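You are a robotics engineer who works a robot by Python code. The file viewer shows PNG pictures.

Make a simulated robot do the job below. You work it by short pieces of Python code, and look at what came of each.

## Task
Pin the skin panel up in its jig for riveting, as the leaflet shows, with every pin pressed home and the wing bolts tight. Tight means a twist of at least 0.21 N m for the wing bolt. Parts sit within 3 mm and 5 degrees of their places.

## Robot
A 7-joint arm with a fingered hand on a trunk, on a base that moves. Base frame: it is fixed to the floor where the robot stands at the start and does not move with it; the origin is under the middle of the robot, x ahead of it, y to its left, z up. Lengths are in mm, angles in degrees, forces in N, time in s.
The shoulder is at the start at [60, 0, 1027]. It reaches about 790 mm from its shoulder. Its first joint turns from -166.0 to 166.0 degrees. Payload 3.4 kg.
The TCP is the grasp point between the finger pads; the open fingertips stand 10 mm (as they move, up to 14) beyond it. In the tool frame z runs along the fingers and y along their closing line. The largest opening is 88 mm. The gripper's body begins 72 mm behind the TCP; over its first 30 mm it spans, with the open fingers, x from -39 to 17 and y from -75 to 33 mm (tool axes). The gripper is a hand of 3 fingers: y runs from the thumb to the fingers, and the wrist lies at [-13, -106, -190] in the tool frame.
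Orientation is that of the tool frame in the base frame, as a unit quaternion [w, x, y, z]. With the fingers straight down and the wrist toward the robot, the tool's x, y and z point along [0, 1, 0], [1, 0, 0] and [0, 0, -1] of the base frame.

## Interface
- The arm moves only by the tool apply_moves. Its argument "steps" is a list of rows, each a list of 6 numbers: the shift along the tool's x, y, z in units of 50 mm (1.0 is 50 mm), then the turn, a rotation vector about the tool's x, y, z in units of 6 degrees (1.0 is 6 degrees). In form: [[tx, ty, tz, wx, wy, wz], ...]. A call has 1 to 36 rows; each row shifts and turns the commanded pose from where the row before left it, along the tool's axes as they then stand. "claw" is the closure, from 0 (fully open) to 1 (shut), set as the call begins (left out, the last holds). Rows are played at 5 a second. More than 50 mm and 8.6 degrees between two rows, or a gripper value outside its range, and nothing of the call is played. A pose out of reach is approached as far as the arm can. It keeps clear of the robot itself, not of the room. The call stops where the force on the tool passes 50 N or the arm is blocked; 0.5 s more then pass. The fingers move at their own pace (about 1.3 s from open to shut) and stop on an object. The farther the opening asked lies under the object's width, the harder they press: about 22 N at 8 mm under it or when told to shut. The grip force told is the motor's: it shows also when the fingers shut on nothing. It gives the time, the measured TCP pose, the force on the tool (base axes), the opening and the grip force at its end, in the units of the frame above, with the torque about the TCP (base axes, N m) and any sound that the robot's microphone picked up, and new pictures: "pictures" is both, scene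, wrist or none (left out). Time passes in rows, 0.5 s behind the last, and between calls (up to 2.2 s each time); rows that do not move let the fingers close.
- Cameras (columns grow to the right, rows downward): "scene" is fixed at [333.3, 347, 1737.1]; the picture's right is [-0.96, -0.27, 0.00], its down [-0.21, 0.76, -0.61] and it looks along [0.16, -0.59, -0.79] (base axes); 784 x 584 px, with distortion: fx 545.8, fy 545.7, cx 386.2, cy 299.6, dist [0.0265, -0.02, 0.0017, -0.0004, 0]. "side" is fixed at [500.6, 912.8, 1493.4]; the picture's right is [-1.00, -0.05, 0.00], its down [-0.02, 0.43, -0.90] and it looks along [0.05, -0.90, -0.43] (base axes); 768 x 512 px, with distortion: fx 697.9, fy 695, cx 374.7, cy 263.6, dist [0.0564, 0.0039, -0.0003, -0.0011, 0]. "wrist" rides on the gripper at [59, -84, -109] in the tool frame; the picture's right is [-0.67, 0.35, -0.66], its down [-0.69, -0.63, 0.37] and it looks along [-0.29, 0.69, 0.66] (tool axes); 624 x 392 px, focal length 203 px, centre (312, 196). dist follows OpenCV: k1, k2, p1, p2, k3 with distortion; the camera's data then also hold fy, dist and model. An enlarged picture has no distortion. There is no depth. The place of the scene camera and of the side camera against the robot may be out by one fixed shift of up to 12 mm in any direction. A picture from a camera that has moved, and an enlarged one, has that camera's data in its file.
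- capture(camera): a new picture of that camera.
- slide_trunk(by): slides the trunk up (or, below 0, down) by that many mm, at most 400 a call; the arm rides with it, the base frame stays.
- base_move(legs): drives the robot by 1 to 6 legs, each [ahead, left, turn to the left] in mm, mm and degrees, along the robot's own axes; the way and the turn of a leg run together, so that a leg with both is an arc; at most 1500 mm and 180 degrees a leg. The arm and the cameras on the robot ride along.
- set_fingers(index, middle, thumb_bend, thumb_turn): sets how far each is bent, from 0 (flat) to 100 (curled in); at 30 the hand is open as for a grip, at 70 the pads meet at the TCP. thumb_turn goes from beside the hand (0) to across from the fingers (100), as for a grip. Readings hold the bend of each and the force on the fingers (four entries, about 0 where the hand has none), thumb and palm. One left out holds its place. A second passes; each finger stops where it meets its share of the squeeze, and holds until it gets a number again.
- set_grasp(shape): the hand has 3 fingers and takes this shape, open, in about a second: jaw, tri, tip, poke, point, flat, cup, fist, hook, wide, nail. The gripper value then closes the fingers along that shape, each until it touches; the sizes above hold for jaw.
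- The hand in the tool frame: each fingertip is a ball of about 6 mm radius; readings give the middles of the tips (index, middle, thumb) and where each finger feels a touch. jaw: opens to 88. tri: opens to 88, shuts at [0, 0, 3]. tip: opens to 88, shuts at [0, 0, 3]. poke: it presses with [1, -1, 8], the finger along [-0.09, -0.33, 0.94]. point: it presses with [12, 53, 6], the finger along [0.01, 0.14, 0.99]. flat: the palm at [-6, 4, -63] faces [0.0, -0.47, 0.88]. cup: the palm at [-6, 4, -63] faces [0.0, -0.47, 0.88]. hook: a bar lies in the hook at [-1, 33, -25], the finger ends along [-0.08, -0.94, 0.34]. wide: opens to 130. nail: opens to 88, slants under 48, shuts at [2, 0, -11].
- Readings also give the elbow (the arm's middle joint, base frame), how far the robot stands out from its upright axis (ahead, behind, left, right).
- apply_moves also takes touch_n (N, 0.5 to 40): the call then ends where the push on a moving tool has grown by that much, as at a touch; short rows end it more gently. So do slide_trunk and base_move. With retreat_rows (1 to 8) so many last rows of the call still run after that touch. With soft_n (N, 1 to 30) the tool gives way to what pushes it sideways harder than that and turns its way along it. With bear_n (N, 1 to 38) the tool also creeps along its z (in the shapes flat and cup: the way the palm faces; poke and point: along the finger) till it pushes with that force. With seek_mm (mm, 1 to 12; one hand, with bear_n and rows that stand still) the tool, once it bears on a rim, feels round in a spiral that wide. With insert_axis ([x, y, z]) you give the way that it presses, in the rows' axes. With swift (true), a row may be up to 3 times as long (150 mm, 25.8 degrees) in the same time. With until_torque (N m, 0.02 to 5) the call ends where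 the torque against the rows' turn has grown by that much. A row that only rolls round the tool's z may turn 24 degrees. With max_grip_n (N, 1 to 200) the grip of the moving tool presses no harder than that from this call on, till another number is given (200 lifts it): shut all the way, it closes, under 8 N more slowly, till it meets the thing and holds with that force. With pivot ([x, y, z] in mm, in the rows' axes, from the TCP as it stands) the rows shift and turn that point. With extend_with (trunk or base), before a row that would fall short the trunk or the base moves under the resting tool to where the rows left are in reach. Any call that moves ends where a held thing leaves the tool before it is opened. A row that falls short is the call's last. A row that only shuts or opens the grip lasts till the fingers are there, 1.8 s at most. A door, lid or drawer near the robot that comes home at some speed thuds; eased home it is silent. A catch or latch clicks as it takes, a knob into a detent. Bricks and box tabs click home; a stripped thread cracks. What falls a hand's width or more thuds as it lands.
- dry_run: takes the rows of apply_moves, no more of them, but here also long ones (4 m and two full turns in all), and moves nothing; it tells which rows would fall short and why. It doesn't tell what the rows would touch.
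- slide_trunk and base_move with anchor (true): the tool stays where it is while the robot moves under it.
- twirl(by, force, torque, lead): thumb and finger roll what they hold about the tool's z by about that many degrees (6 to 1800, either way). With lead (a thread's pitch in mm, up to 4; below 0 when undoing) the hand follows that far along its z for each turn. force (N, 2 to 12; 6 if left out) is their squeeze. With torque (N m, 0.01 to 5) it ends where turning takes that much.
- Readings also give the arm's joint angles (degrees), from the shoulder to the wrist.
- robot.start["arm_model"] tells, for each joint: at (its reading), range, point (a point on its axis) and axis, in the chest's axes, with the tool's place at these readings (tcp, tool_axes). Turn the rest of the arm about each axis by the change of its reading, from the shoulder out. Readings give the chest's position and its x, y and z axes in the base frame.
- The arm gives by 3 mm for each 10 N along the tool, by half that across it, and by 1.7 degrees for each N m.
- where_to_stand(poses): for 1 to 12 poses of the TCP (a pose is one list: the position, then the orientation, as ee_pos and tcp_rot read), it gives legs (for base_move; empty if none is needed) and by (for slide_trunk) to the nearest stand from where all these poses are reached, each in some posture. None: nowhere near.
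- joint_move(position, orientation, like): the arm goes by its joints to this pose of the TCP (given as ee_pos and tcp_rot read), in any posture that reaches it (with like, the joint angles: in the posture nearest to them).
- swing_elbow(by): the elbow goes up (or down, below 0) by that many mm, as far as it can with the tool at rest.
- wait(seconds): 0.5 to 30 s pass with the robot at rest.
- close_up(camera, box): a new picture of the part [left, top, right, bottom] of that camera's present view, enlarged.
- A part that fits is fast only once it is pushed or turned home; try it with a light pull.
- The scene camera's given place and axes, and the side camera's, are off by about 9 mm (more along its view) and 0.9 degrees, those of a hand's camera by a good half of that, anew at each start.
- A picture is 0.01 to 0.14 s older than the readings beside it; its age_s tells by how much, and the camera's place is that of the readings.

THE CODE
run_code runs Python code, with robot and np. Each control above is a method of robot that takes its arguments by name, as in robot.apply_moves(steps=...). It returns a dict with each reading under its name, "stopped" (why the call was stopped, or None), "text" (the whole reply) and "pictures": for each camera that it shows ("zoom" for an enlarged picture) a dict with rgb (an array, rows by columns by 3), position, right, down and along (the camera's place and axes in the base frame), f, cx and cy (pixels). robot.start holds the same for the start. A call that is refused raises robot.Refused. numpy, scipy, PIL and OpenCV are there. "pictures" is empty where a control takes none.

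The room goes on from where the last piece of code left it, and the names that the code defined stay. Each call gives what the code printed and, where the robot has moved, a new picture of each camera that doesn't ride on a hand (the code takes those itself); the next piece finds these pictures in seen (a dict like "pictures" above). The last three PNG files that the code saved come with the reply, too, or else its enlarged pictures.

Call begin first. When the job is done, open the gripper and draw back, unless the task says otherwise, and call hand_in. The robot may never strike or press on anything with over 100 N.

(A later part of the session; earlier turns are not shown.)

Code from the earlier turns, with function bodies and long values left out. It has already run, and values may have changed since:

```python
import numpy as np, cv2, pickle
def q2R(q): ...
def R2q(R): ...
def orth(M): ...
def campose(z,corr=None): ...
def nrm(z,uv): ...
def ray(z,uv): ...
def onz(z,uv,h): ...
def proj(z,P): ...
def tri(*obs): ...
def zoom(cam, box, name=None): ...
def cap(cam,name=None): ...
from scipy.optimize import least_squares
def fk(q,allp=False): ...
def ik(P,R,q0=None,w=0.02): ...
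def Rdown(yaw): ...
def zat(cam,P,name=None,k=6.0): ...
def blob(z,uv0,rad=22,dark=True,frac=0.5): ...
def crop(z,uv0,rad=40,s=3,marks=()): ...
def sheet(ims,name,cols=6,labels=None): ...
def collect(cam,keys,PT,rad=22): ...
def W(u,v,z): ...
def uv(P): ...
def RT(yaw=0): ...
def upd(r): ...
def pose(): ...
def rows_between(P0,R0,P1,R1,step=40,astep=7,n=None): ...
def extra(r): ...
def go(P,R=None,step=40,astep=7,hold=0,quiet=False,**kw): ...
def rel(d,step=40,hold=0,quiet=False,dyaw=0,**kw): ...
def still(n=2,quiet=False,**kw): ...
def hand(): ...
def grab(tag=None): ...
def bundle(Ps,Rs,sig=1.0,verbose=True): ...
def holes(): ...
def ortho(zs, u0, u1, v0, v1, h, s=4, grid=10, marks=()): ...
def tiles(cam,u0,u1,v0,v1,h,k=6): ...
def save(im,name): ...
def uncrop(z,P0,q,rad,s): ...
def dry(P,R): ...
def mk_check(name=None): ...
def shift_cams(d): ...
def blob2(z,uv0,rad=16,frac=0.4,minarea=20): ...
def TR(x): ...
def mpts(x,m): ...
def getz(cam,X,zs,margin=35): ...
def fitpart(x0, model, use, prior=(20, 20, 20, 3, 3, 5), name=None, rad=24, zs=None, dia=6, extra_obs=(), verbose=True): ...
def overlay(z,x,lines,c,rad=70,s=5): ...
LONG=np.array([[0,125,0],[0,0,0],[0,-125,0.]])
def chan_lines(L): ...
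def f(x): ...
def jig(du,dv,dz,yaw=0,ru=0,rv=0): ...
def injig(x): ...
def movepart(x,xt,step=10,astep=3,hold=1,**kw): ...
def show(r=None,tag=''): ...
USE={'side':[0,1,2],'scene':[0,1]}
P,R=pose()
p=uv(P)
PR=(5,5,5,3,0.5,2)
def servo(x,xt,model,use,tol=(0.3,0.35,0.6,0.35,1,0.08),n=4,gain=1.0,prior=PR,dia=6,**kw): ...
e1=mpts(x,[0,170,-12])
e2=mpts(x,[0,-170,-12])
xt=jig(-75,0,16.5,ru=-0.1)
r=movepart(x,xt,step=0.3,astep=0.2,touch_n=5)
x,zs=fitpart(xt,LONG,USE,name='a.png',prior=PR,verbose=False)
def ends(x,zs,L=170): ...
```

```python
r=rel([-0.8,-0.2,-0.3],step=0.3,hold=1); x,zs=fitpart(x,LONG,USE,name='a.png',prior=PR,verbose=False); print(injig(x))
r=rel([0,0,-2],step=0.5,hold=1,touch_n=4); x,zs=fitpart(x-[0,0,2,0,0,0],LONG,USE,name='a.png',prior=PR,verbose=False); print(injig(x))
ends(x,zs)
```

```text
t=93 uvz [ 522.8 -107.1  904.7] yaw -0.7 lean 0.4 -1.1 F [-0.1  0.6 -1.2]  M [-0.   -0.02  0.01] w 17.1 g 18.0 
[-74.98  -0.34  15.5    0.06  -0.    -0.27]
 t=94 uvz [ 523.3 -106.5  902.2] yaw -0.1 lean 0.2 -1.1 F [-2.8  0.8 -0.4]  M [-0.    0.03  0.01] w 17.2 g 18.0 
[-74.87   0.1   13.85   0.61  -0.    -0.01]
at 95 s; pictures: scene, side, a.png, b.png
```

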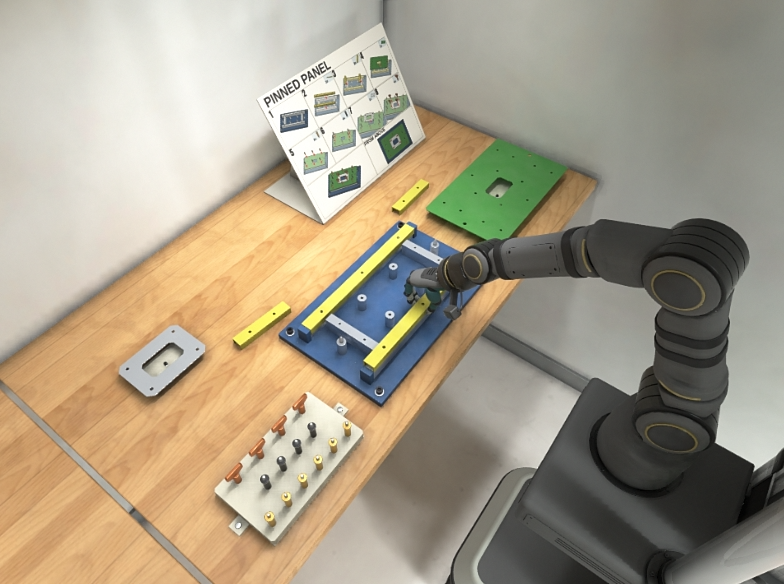

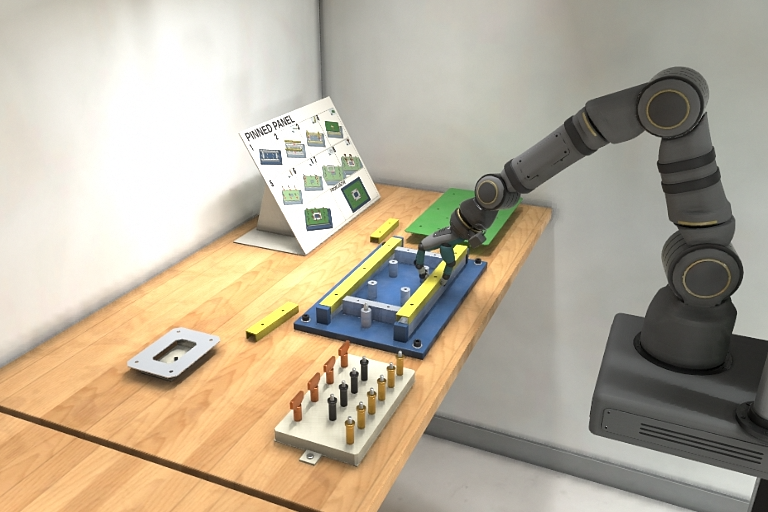

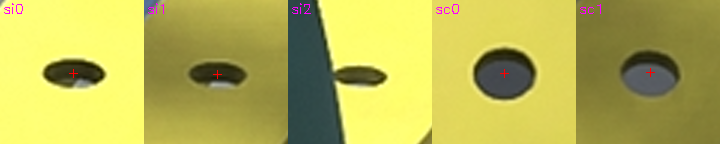

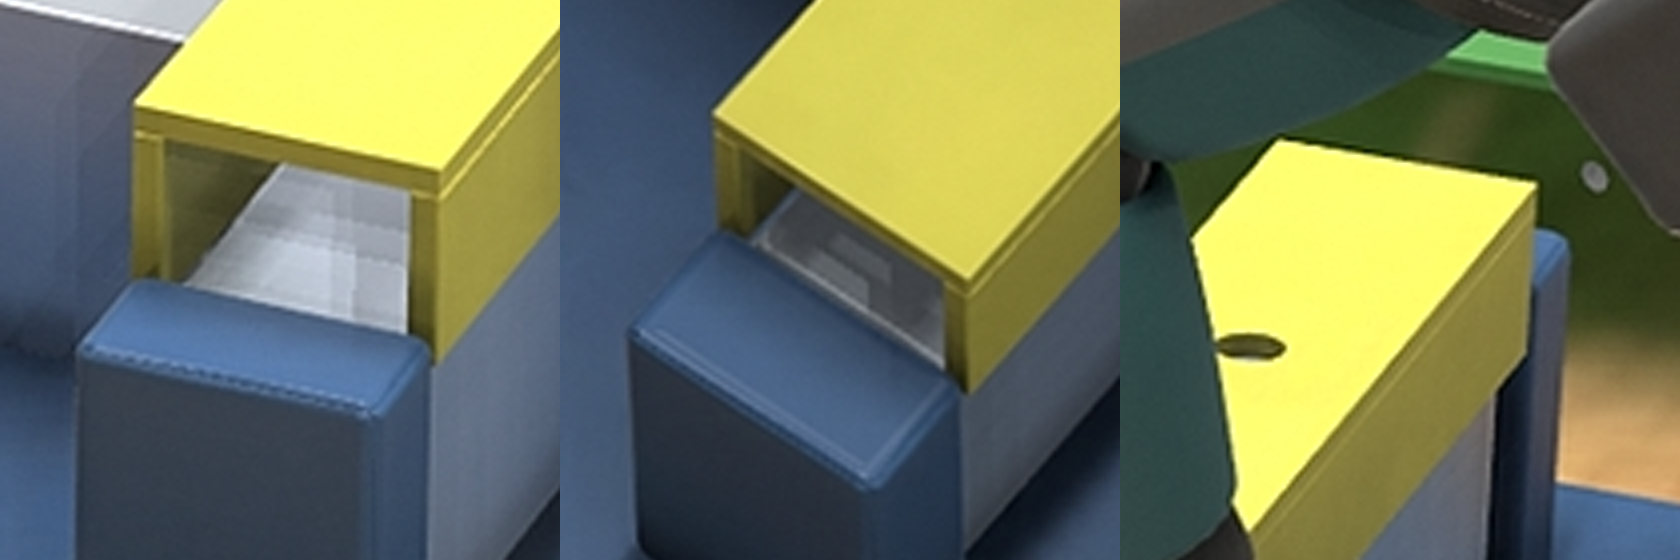

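```python
r=rel([-0.5,0,-5],step=0.8,hold=1,touch_n=5); x,zs=fitpart(np.r_[x[:2],uv(pose()[0])[2]+5.5,x[3:]],LONG,USE,name='a.png',prior=PR,verbose=False); print(injig(x))
if not r['stopped']:
    r=rel([0,0,-10],step=1.0,touch_n=6); x,zs=fitpart(np.r_[x[:2],uv(pose()[0])[2]+5.5,x[3:]],LONG,USE,name='a.png',prior=PR,verbose=False); print(injig(x))
ends(x,zs)
```

```text
t=96 uvz [ 523.  -107.4  899.4] yaw -0.2 lean 0.5 -1.2 F [ 0.6 -0.1 -0.6]  M [0. 0. 0.] w 17.1 g 17.4 
[-74.8   -0.19   9.64   0.25  -0.     0.02]
 t=99 uvz [ 523.5 -106.4  891.9] yaw -0.2 lean 0.5 -1.2 F [-1.2  1.2  1.9]  M [ 0.02 -0.05  0.  ] w 17.5 g 18.0 STOP:stopped in row 10: the force on the tool changed by as much as was asked; the commanded pose now lies on the row's line, as far along as the tool got
[-75.18  -0.36   2.78   0.02  -0.    -0.06]
at 99 s; pictures: scene, side, a.png, b.png
```

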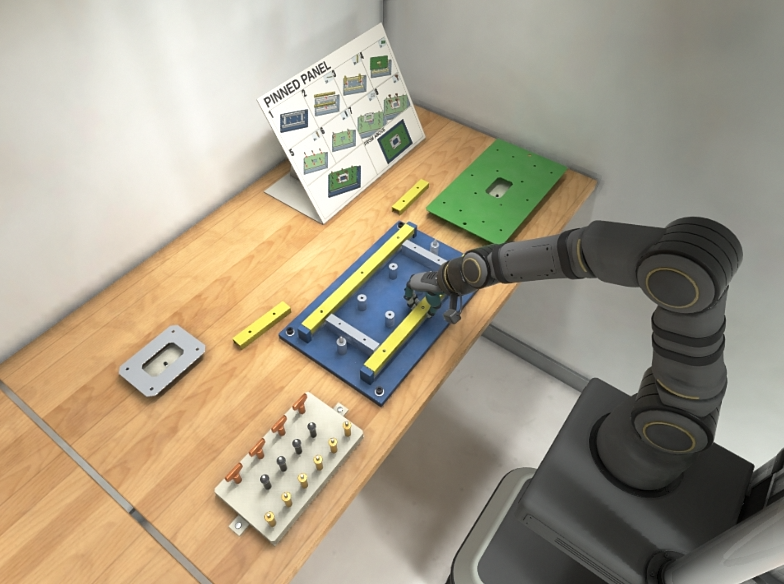

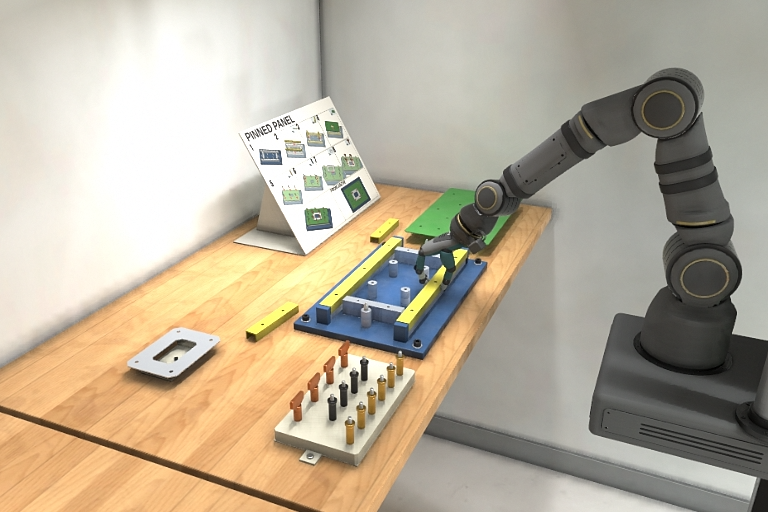

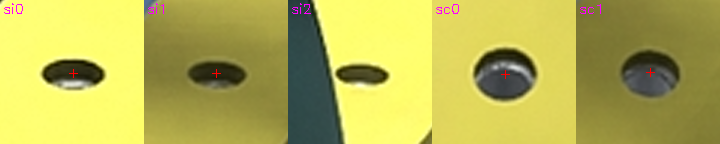

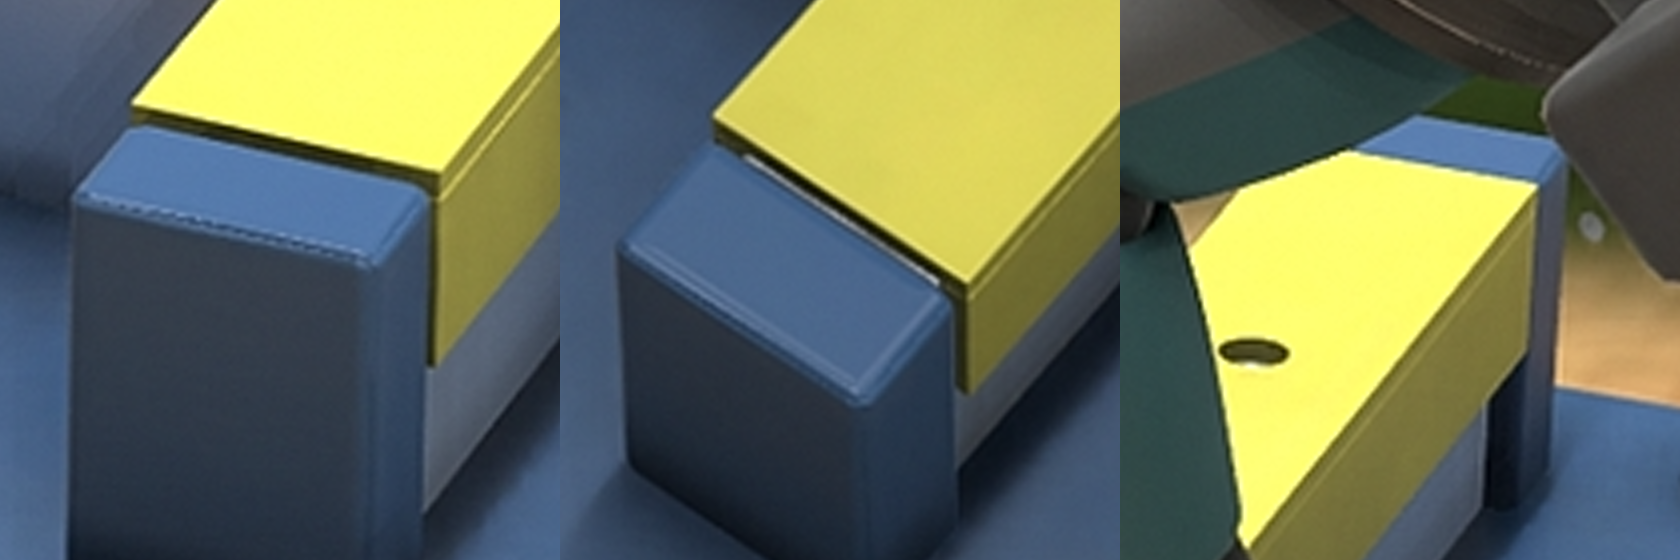

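```python
rel([0.3,0,0.8]); still(4,claw=0.5); rel([0,0,60],step=15)
go(W(640,0,990),RT(0))
xN,zs=fitpart(jig(-75,0,2.5),LONG,{'side':[0,1],'scene':[0,1,2]},name='a.png',prior=PR,verbose=False); print(injig(xN))
r=upd(robot.base_move(legs=[[80,10,0]])); show(); print(uv(r['chest position']),r['robot x, y, heading'])
c=uv(r['chest position'])
for p,y in [((764,93,861),-6),((597,18,891),90),((597,-232,891),90),((752,-394,861),1.4)]:
    print(ik(np.array(p)-c,Rdown(y),r['joint angles']))
```

```text
t=100 uvz [ 523.5 -106.4  892.1] yaw -0.2 lean 0.4 -1.1 F [-1.3  1.4 -1.4]  M [ 0.    0.   -0.02] w 17.5 g 17.8 
 t=102 uvz [ 523.9 -106.8  892. ] yaw -0.2 lean 0.5 -1.2 F [-0.1  0.3 -0.2] (mean) M [ 0.01 -0.02  0.04] w 43.0 g 0.0 
 t=103 uvz [ 523.3 -107.6  952.9] yaw -0.4 lean 0.5 -1.2 F [-0.  -0.5 -0.5]  M [ 0.01 -0.03  0.01] w 43.0 g 0.0 
 t=104 uvz [639.4   1.1 989.4] yaw -0.2 lean -0.3 -0.2 F [-0.2  1.2 -1.5]  M [ 0.02  0.02 -0.02] w 43.0 g 0.1 
[-75.08  -0.34   2.78  -0.    -0.    -0.09]
 t=106 uvz [721.   11.2 989.3] yaw -0.1 lean -0.5 -0.1 F [-0.1  1.   0.4]  M [ 0.04 -0.01 -0.02] w 43.0 g 0.1 
[ 102.55  -83.25 1025.3 ] [63.6, -119.6, -20.8]
(array([-33.34,  55.74, -25.24,  62.33,   5.21,  31.48,  27.03]), np.float64(0.007380107403739905))
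(array([  12.46,   33.6 ,   15.48,   91.23,   33.29,   60.35, -107.41]), np.float64(0.01998351600438743))
(array([  35.61,   48.1 ,   10.07,   66.12,   24.85,   85.3 , -123.96]), np.float64(0.01644070417979986))
(array([ 34.02,  79.98,   0.59,  13.94,  23.99,  56.2 , -43.5 ]), np.float64(6.488926894372524))
at 106 s; pictures: scene, side, a.png
```

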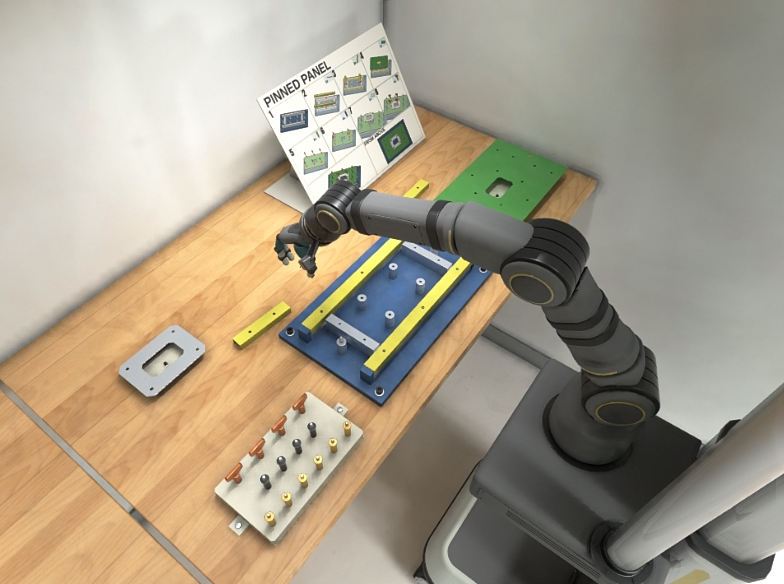

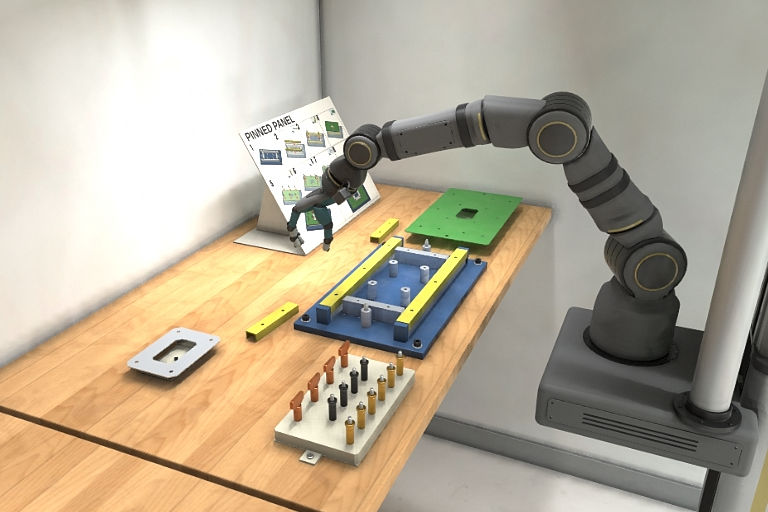

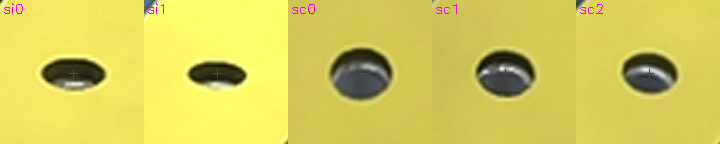

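```python
def pick_chan(cu,cv,yaw,off,zg=861.8):
    a=np.radians(yaw); pu=cu+off*np.sin(a)-0.8; pv=cv-off*np.cos(a)
    go(W(pu,pv,900),RT(yaw),claw=0.5)
    go(W(pu,pv,870),RT(yaw),step=10,hold=1)
    r=go(W(pu,pv,zg),RT(yaw),step=1.5,touch_n=3)
    if r['stopped']: rel([0,0,1])
    still(8,claw=1.0,max_grip_n=20); hand()
    rel([0,0,25],step=6,hold=2); hand()
pick_chan(764.55,92.7,-6.1,28)
P,R=pose(); zat('side',P,'c.png',5);
```

```text
t=108 uvz [762.   64.3 901.2] yaw -6.1 lean 0.1 0.1 F [-0.7  0.7 -0.4]  M [-0.06 -0.02  0.03] w 43.0 g 0.1 
 t=109 uvz [758.5  66.6 869.4] yaw -6.1 lean 0.1 0.1 F [-0.7  0.2 -0.5]  M [-0.04 -0.01  0.  ] w 43.0 g 0.2 
 t=111 uvz [761.2  63.4 862.7] yaw -6.1 lean -0.3 -0.2 F [-0.7 -0.2  0.3]  M [ 0.03 -0.01 -0.02] w 43.0 g 0.0 
 t=114 uvz [761.1  63.3 862.6] yaw -6.1 lean -0.4 -0.3 F [0.  0.  0.1] (mean) M [ 0.01 -0.01  0.02] w 15.8 g 19.9 
shape jaw bend [64.0, 63.0, 60.0, 100.0] ff [12.4, 6.7, 0.0, 0.0, 19.1, 0.0] tips [[3.8, 12.6, 3.0], [-8.5, 13.0, 2.1], [-0.5, -17.9, 2.1]] q [-29.4, 52.8, -22.9, 66.7, 4.2, 29.2, 24.1]
 t=115 uvz [760.6  63.2 884.8] yaw -6.1 lean -0.4 -0.3 F [ 0.1 -0.2 -0.4] (mean) M [ 0.03 -0.02 -0.01] w 15.8 g 19.8 
shape jaw bend [64.0, 63.0, 60.0, 100.0] ff [12.1, 6.8, 0.1, 0.1, 19.0, 0.0] tips [[3.8, 12.6, 3.0], [-8.5, 13.0, 2.1], [-0.5, -17.9, 2.1]] q [-29.4, 50.4, -23.1, 66.1, 3.9, 32.1, 23.5]
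at 115 s; pictures: scene, side, c.png
```

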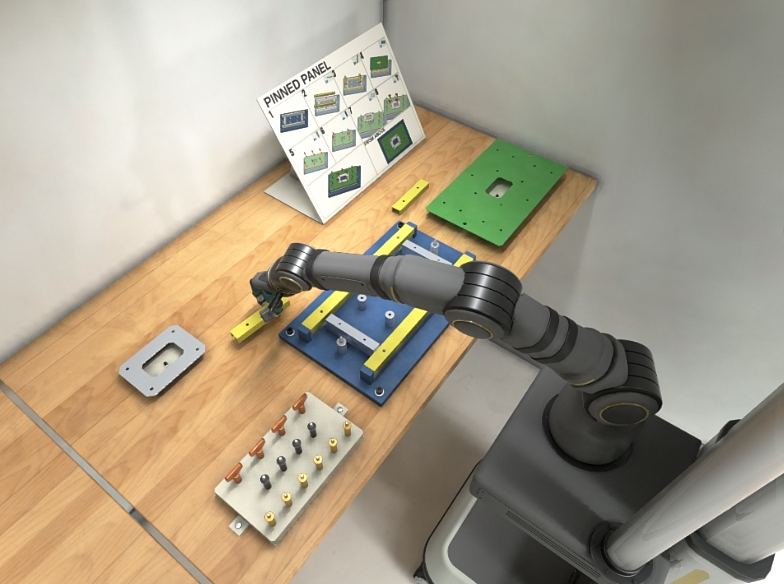

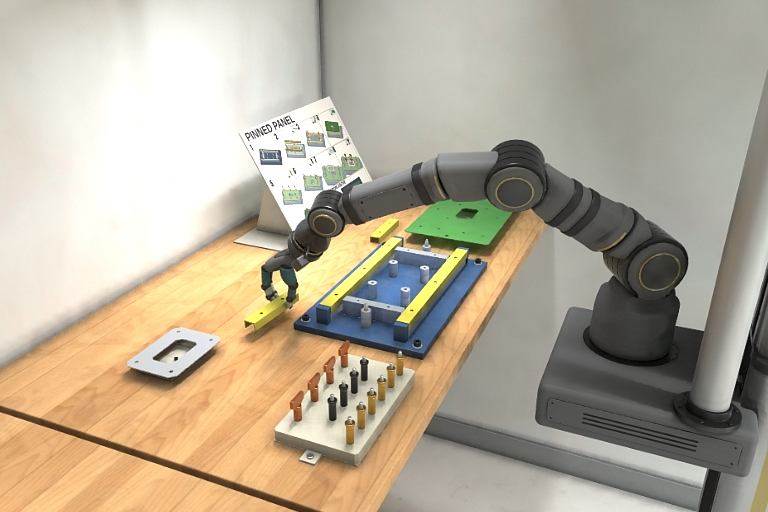

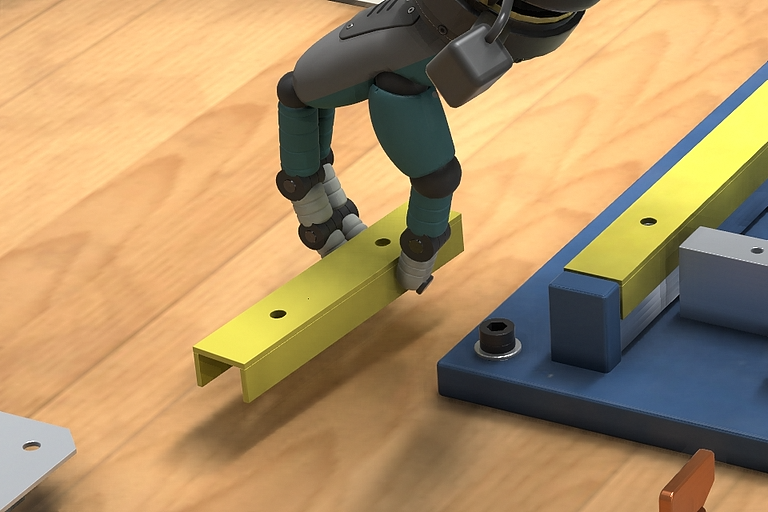

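```python
go(W(761,63,960),RT(-6),step=20)
go(W(626.5,19,960),RT(90),step=20,astep=6)
go(W(626.5,19,925),RT(90),step=12,hold=2); hand()
P,R=pose(); zat('side',P+W(-28,0,0),'c.png',6); zat('scene',P+W(-28,0,0),'b.png',6);
```

```text
t=117 uvz [761.1  62.8 963.5] yaw -6.3 lean 0.1 -0.1 F [-0.6  0.6 -0.8]  M [-0.02  0.02 -0.03] w 15.8 g 20.2 
 t=121 uvz [627.5  19.8 957.8] yaw 90.3 lean 0.3 0.3 F [0.4 1.  0.8]  M [-0.03 -0.04 -0.01] w 15.7 g 20.4 
 t=122 uvz [627.8  20.3 924.3] yaw 89.9 lean -0.1 -0.0 F [ 0.3  0.4 -0.8] (mean) M [-0.02 -0.03  0.03] w 15.7 g 20.3 
shape jaw bend [63.0, 63.0, 59.0, 100.0] ff [13.0, 7.4, 0.0, 0.1, 20.4, 0.0] tips [[3.8, 12.6, 3.0], [-8.3, 13.1, 4.0], [0.0, -16.6, 1.9]] q [18.9, 38.8, 26.2, 79.1, 23.2, 65.3, -97.2]
at 122 s; pictures: scene, side, c.png, b.png
```

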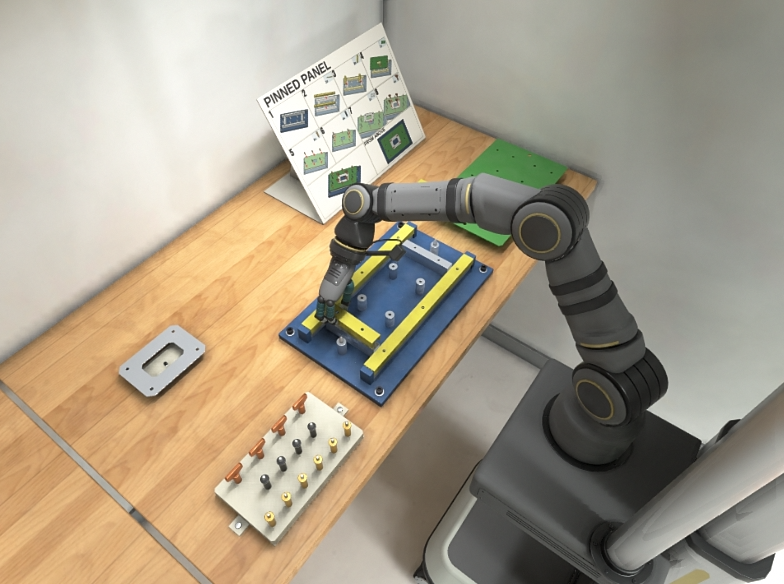

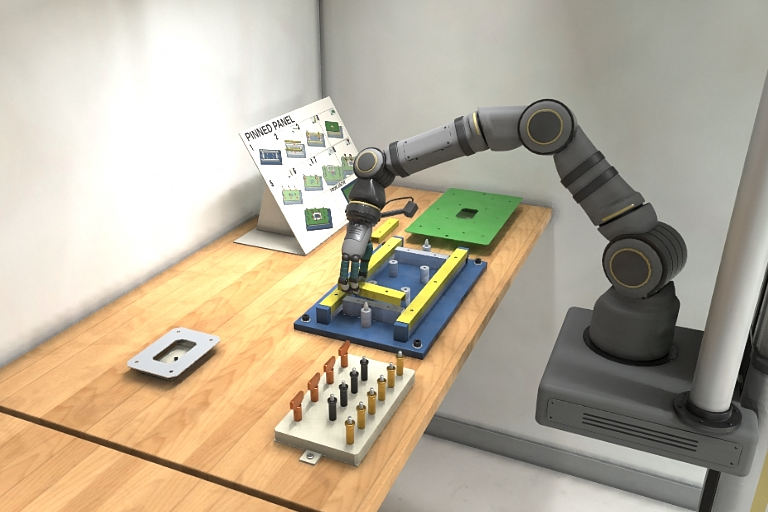

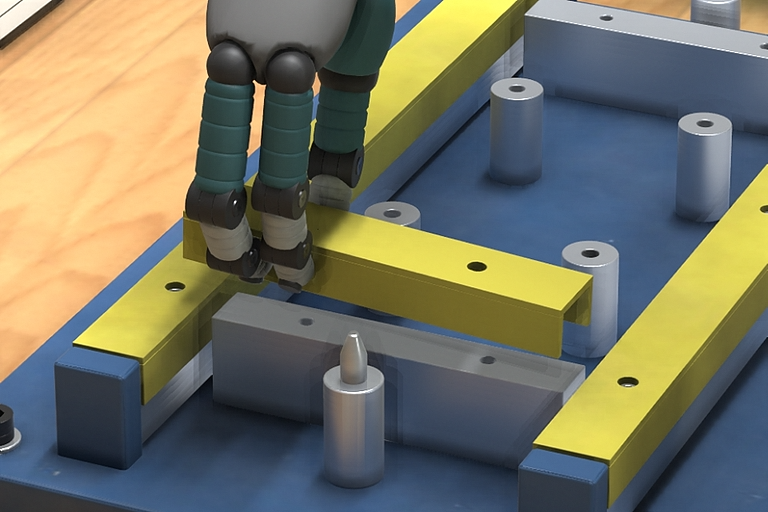

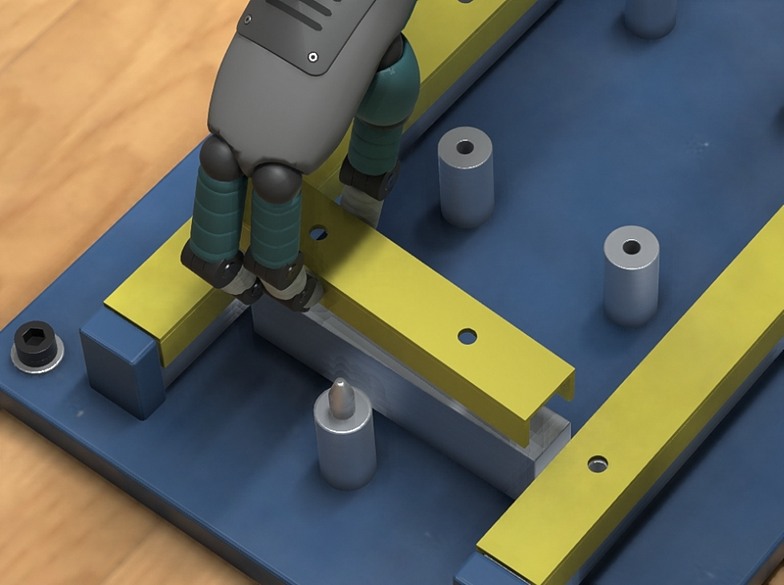

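```python
lib8=r'''
def edge_obs(z,x,segs,rng=4,per=3.0,minmag=6):
    im=cv2.GaussianBlur(z['rgb'].astype(np.float32),(0,0),0.7); Hh,Ww=im.shape[:2]; out=[]
    ts=np.arange(-rng,rng+0.01,0.25)
    for a,b in segs:
        a,b=np.array(a,float),np.array(b,float); n=max(2,int(np.linalg.norm(b-a)/per))
        for t in (np.arange(n)+0.5)/n:
            m=a+(b-a)*t; q=proj(z,mpts(x,[m,m+(b-a)*0.01])); d=q[1]-q[0]; d/=np.linalg.norm(d); nn=np.array([-d[1],d[0]])
            if not(rng+3<q[0,0]<Ww-rng-3 and rng+3<q[0,1]<Hh-rng-3): continue
            pts=(q[0]+ts[:,None,None]*nn+np.array([-1.5,0,1.5])[None,:,None]*d).astype(np.float32)
            pr=cv2.remap(im,pts[...,0],pts[...,1],cv2.INTER_CUBIC).mean(1)
            g=np.linalg.norm(pr[4:]-pr[:-4],axis=1); k=int(np.argmax(g))
            if k in(0,len(g)-1) or g[k]<minmag: continue
            lo,hi=max(k-4,0),min(k+5,len(g)); w=np.clip(g[lo:hi]-0.6*g[k],0,None); tt=(ts[2:-2][lo:hi]*w).sum()/w.sum()
            out.append((m,q[0]+tt*nn,nn))
    return out
def fitedges(x0,zsegs,pts=(),prior=(5,5,5,3,3,3),rngs=(5,3,2.5),xp=None):
    x=np.array(x0,float); xp=x.copy() if xp is None else np.array(xp,float)
    for rng in rngs:
        E=[]
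        for z,segs in zsegs:
            o=edge_obs(z,x,segs,rng)
            if o: E.append((z,np.array([i[0] for i in o]),np.array([i[1] for i in o]),np.array([i[2] for i in o])))
        def f(x): return np.r_[np.concatenate([((proj(z,mpts(x,m))-q)*n).sum(1)/0.6 for z,m,q,n in E]+[(proj(z,mpts(x,m))-b)/0.2 for z,b,m in pts]),(x-xp)/prior]
        s=least_squares(f,x,loss='cauchy',f_scale=1.5); x=s.x
    return x,np.median(np.abs(s.fun))*0.6,len(s.fun)
def hole_obs(x,model,use,zs,dia=6,rad=None):
    obs=[]
    for cam,idx in use.items():
        for i in idx:
            X=mpts(x,model[i]); z=getz(cam,X,zs); q=proj(z,X); b,a=blob2(z,q,rad or int(dia*2.7))
            if b is None: continue
            R_,p_=campose(z); d=X-p_; dep=d@R_[:,2]; ea=np.pi*(dia/2)**2*abs(d[2])*z['f']**2/dep**3
            if 0.7<a/ea<1.4: obs.append((z,b,model[i]))
    return obs
SHORT=np.array([[0,30,0],[0,-30,0.]]); LS=62.5
def rib_segs(y0=-8):
    L=LS
    return [((-12,y0,0),(-12,L-1,0)),((12,y0,0),(12,L-1,0)),((-11,L,0),(11,L,0)),((12,y0+20,-16),(12,L-1,-16)),((12,L,-3),(12,L,-15)),((-12,L,-3),(-12,L,-15))]
def fitrib(x0,use={'side':[0],'scene':[0,1]},name='b.png',rad=24):
    x0=np.array(x0,float); c=mpts(x0,[0,10,-5]); zs=[zat('side',c),zat('scene',c)]
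    x,zs=fitpart(x0,SHORT,use,prior=(5,5,5,1,1,2),zs=zs,verbose=False,name='a.png',rad=rad)
    pts=hole_obs(x,SHORT,use,zs)
    x,e,n=fitedges(x,[(z,rib_segs()) for z in zs[:2]],pts)
    if name: sheet([overlay(z,x,chan_lines(LS),mpts(x,[0,0,-8]),220,2) for z in zs[:2]],name,2)
    return x,zs
'''
open('lib8.py','w').write(lib8); exec(lib8)
zs=[zat('side',P+W(-28,0,0)),zat('scene',P+W(-28,0,0))]
X,e=tri((zs[0],(477,266)),(zs[1],(467,337))); print(uv(X),e)
x,zs=fitrib([uv(X)[0]+30,uv(X)[1],uv(X)[2],0,0,90]); print(injig(x))
```

```text
[569.72  20.17 926.63] [0.0066252678367755904, 0.006625267836512581]
[  3.02 126.11  33.31  -2.49   0.72  88.32]
at 122 s; pictures: a.png, b.png
```

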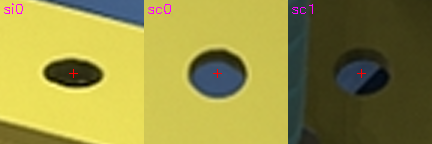

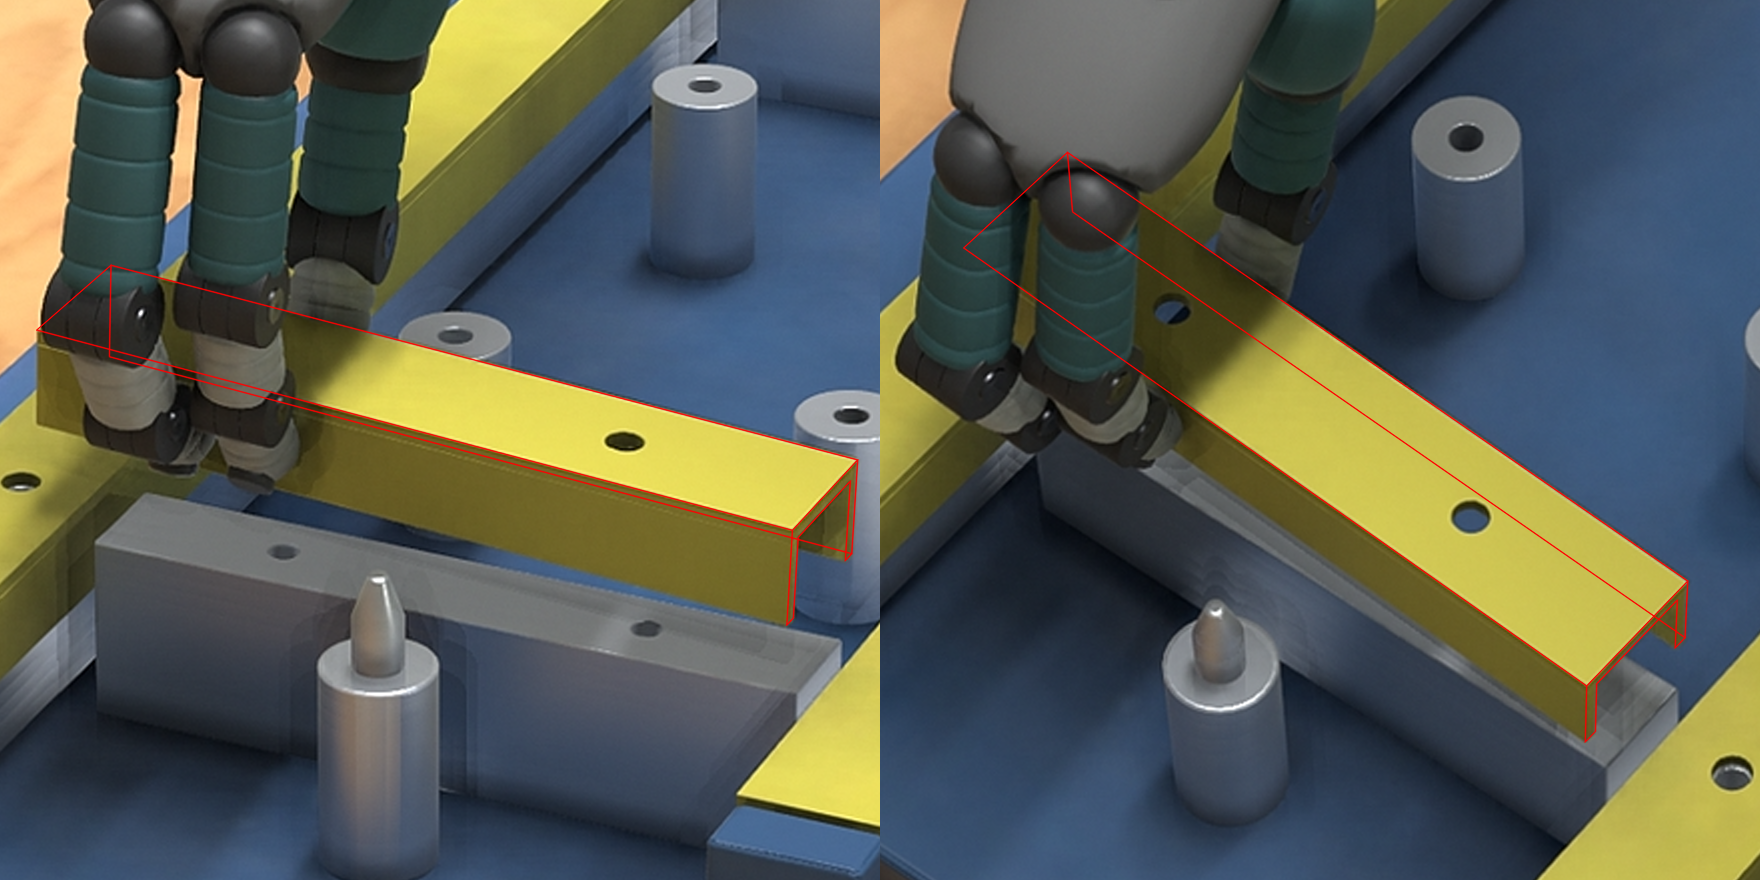

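```python
def servo2(x,xt,fit,tol,n=4,gain=0.8,**kw):
    for i in range(n):
        xx=x+gain*(xt-x) if i else xt
        r=movepart(x,xx,quiet=True,**kw); x,zs=fit(xx)
        print('err',(x-xt).round(2),'F',uv(r['ft_force']).round(1),r['stopped'] or '')
        if r['stopped'] or np.all(np.abs(x-xt)<tol): break
    return x,zs
x,zs=servo2(x,jig(0,125,21.5,90,ru=-1),fitrib,(0.3,0.3,0.8,0.8,1,0.25)); print(injig(x))
```

```text
err [-0.01 -0.46 -0.77 -0.01 -0.18  0.69] F [-0.2 -0.6  0.1] 
err [ 0.18  0.22 -0.2  -0.05 -0.24  0.55] F [-0.   0.6 -0.7] 
err [-0.03 -0.52  0.31 -0.07 -0.21 -0.07] F [ 0.1  0.1 -0.6] 
err [-0.02  0.37  0.62 -0.01  0.37 -0.11] F [0.1 0.4 0.4] 
[ -0.01 125.37  22.12  -1.01   0.37  89.89]
at 125 s; pictures: scene, side, a.png, b.png
```

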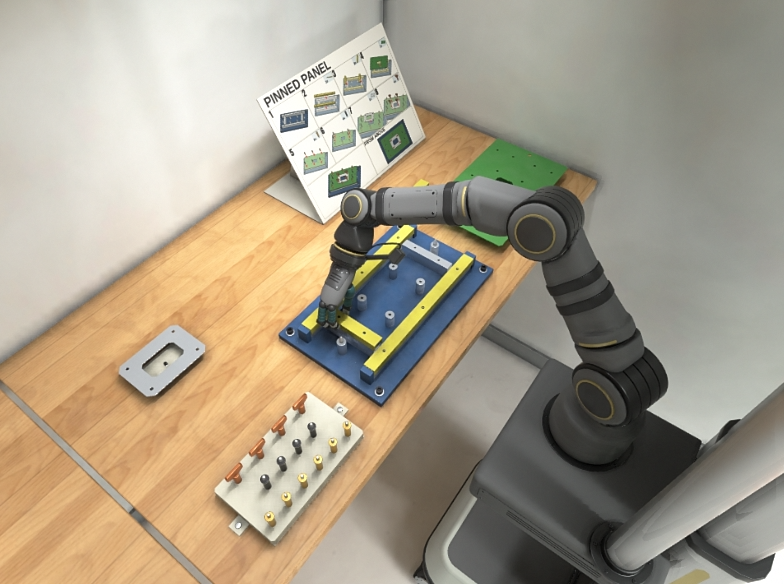

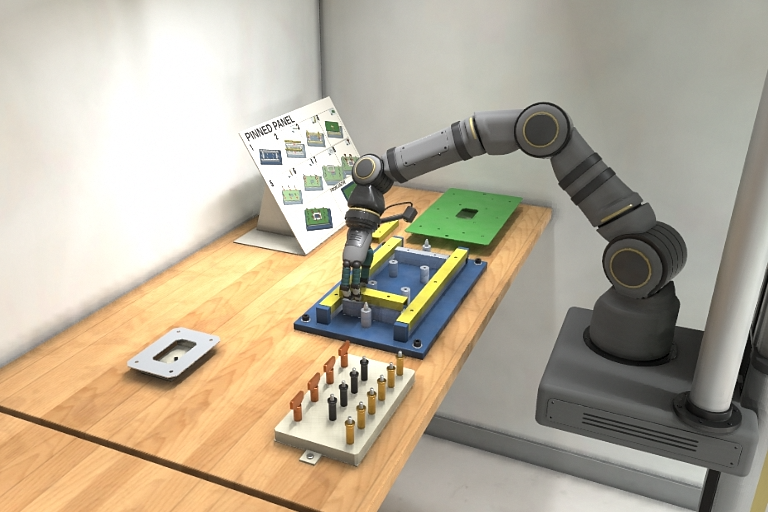

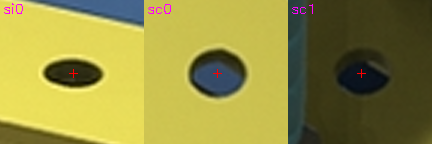

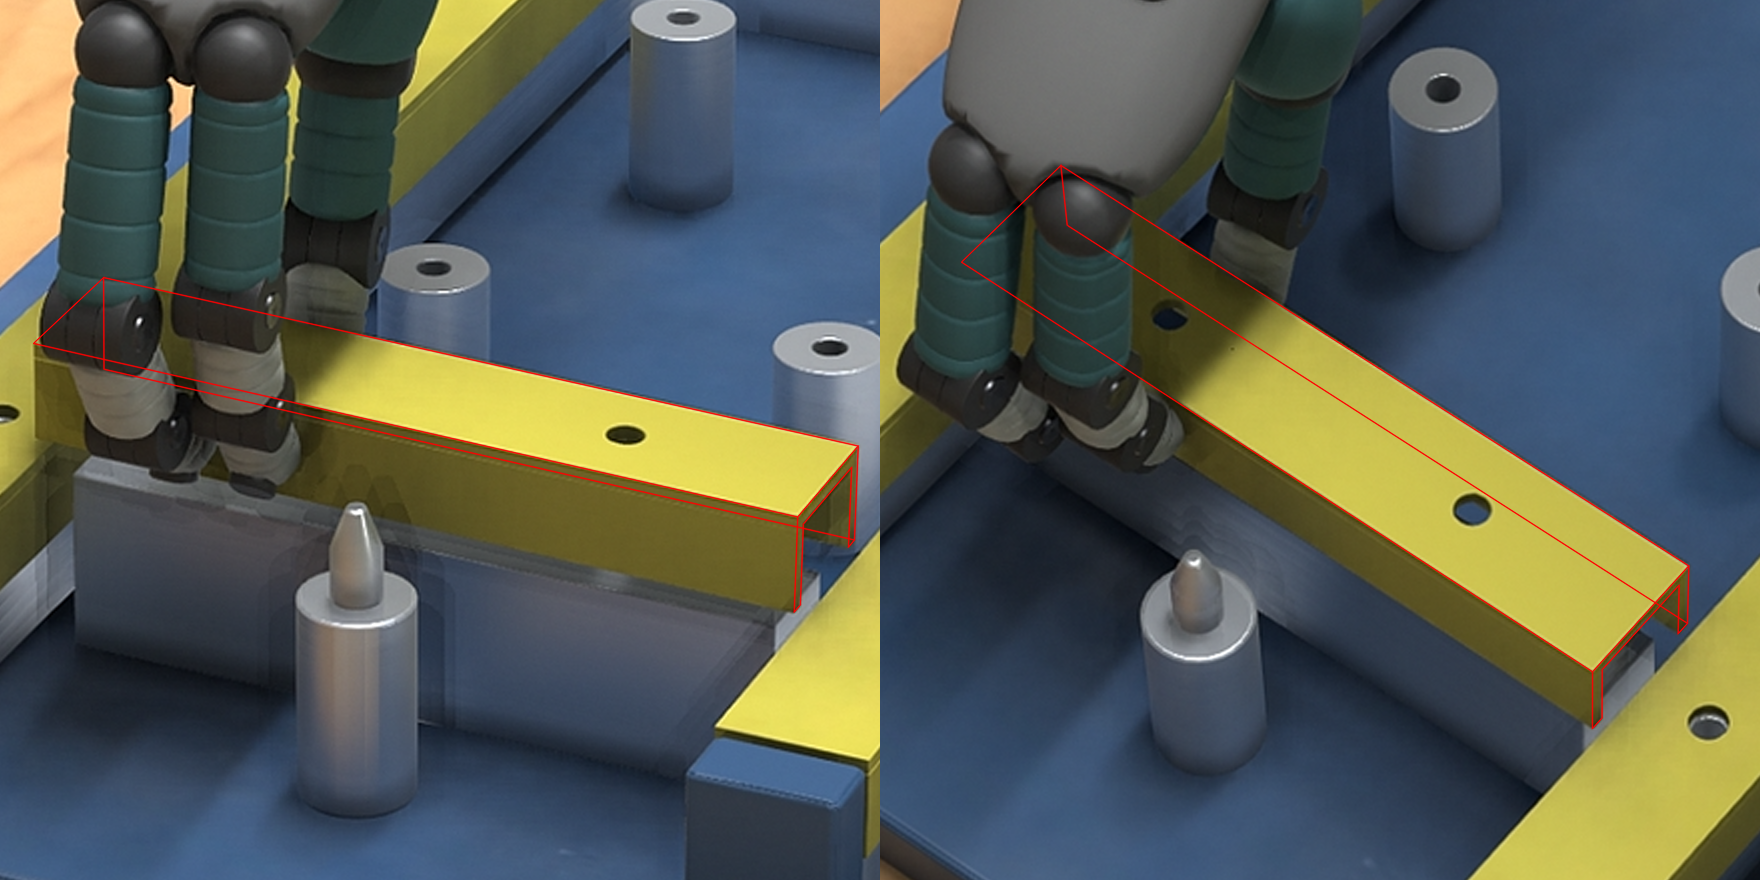

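```python
def lower_rib(x,dv,dz,ru=-0.5,touch=4):
    z0=pose()[0][2]; xt=jig(0,dv,dz,90,ru=ru)
    r=movepart(x,xt,step=1.0,touch_n=touch,hold=0)
    xg=xt.copy(); xg[2]=x[2]+pose()[0][2]-z0
    x,zs=fitrib(xg); print(injig(x)); return x,r
x,r=lower_rib(x,125.1,17.3,-1)
if not r['stopped']: x,r=lower_rib(x,125,12.5)
```

```text
t=127 uvz [621.   18.5 907.2] yaw 90.6 lean -2.0 0.4 F [ 2.1  0.8 -0.1]  M [0.   0.   0.03] w 14.8 g 19.4 
[ -0.66 125.22  17.61   0.17   0.44  90.14]
 t=128 uvz [623.5  18.2 902.2] yaw 90.6 lean -1.3 1.0 F [0.2 0.5 0.1]  M [ 0.03 -0.03  0.  ] w 14.8 g 20.0 
[  0.5  124.67  12.15  -0.88  -0.28  90.12]
at 128 s; pictures: scene, side, a.png, b.png
```

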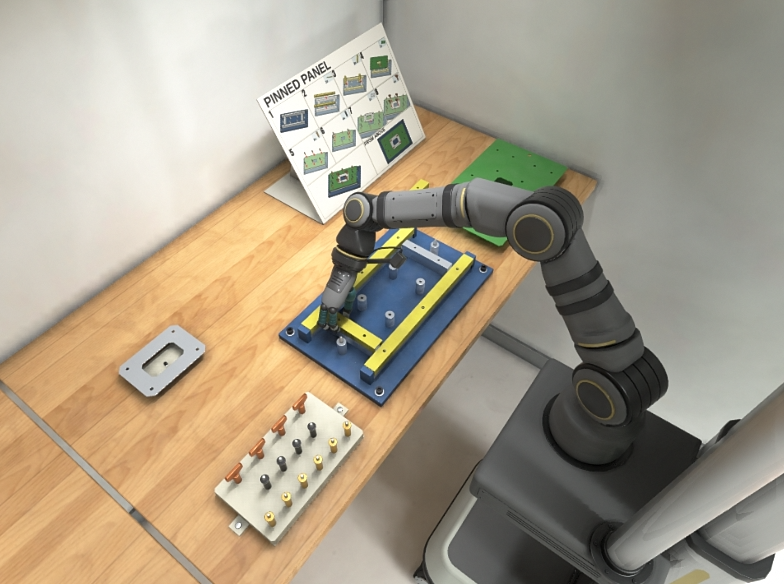

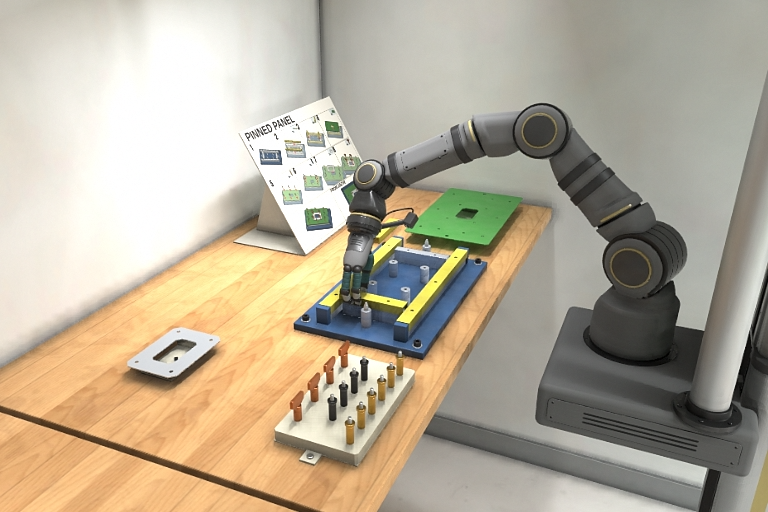

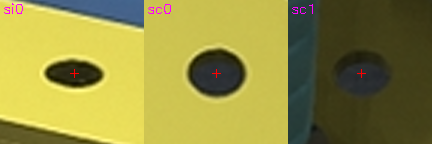

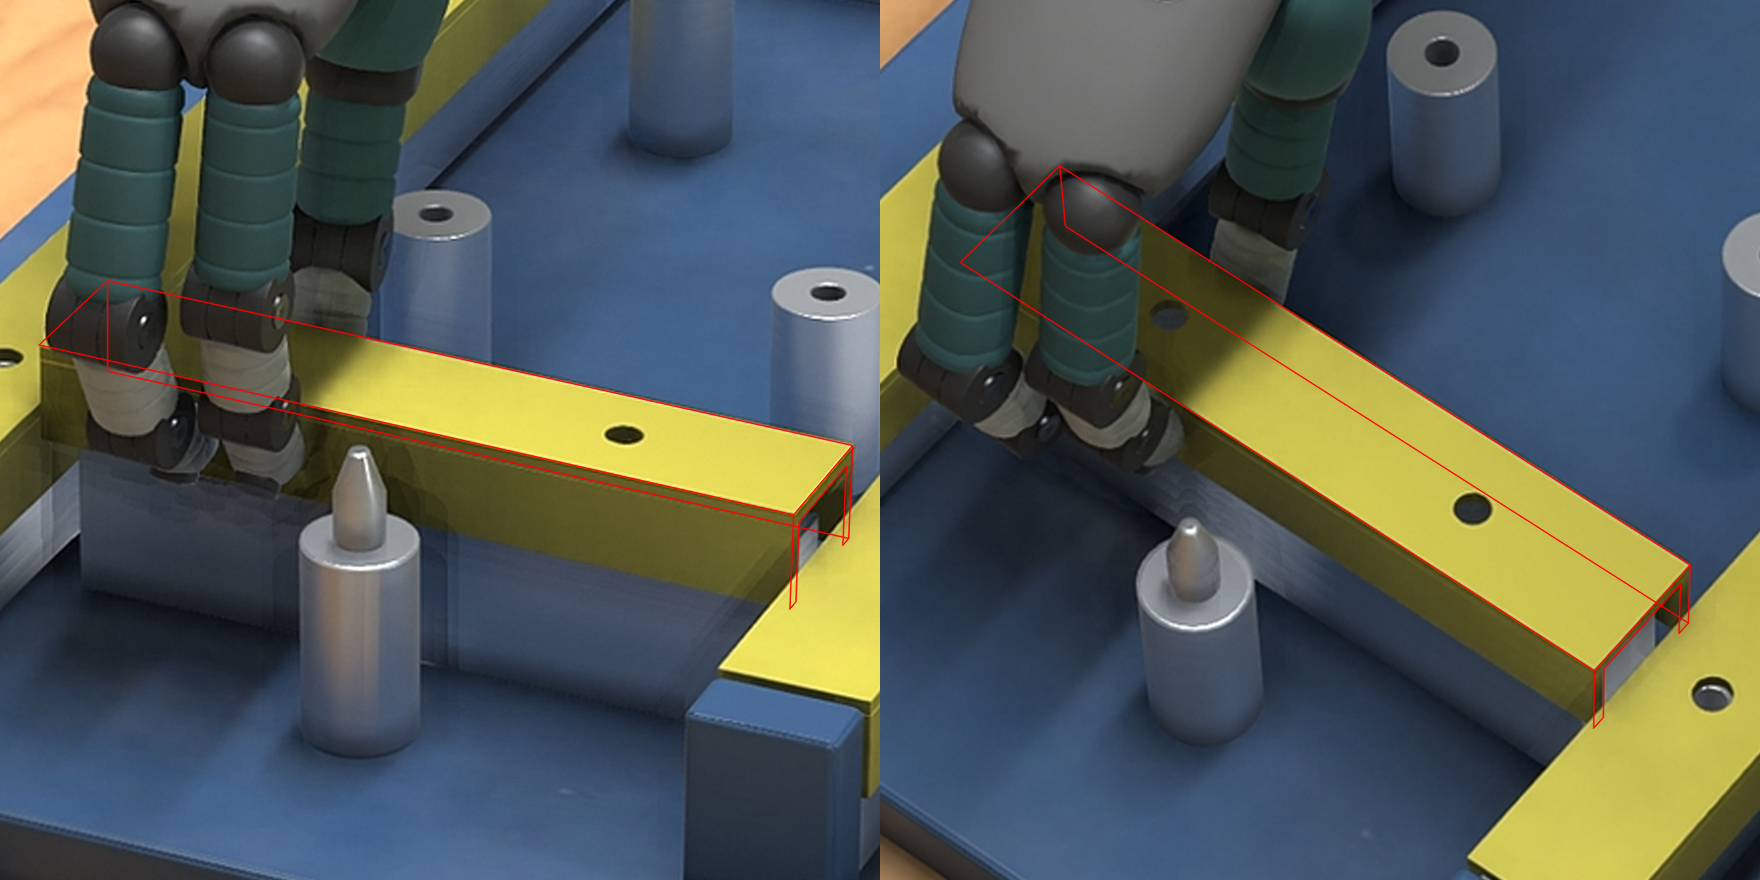

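```python
z0=pose()[0][2]
r=rel([0,0.2,-12],step=1.0,touch_n=5); print(r.get('touch'))
xg=x.copy(); xg[2]+=pose()[0][2]-z0
x,zs=fitrib(xg); print(injig(x))
```

```text
t=131 uvz [624.8  18.  894.1] yaw 90.6 lean -1.1 1.1 F [-1.  -0.5  3.5]  M [ 0.04 -0.01  0.01] w 14.7 g 20.0 
[[4.6, 10.7, 2.7], [-10.0, 9.8, 3.7], [-1.0, -14.2, 2.4]]
[  0.51 124.86   2.8   -0.17  -0.22  90.12]
at 131 s; pictures: scene, side, a.png, b.png
```

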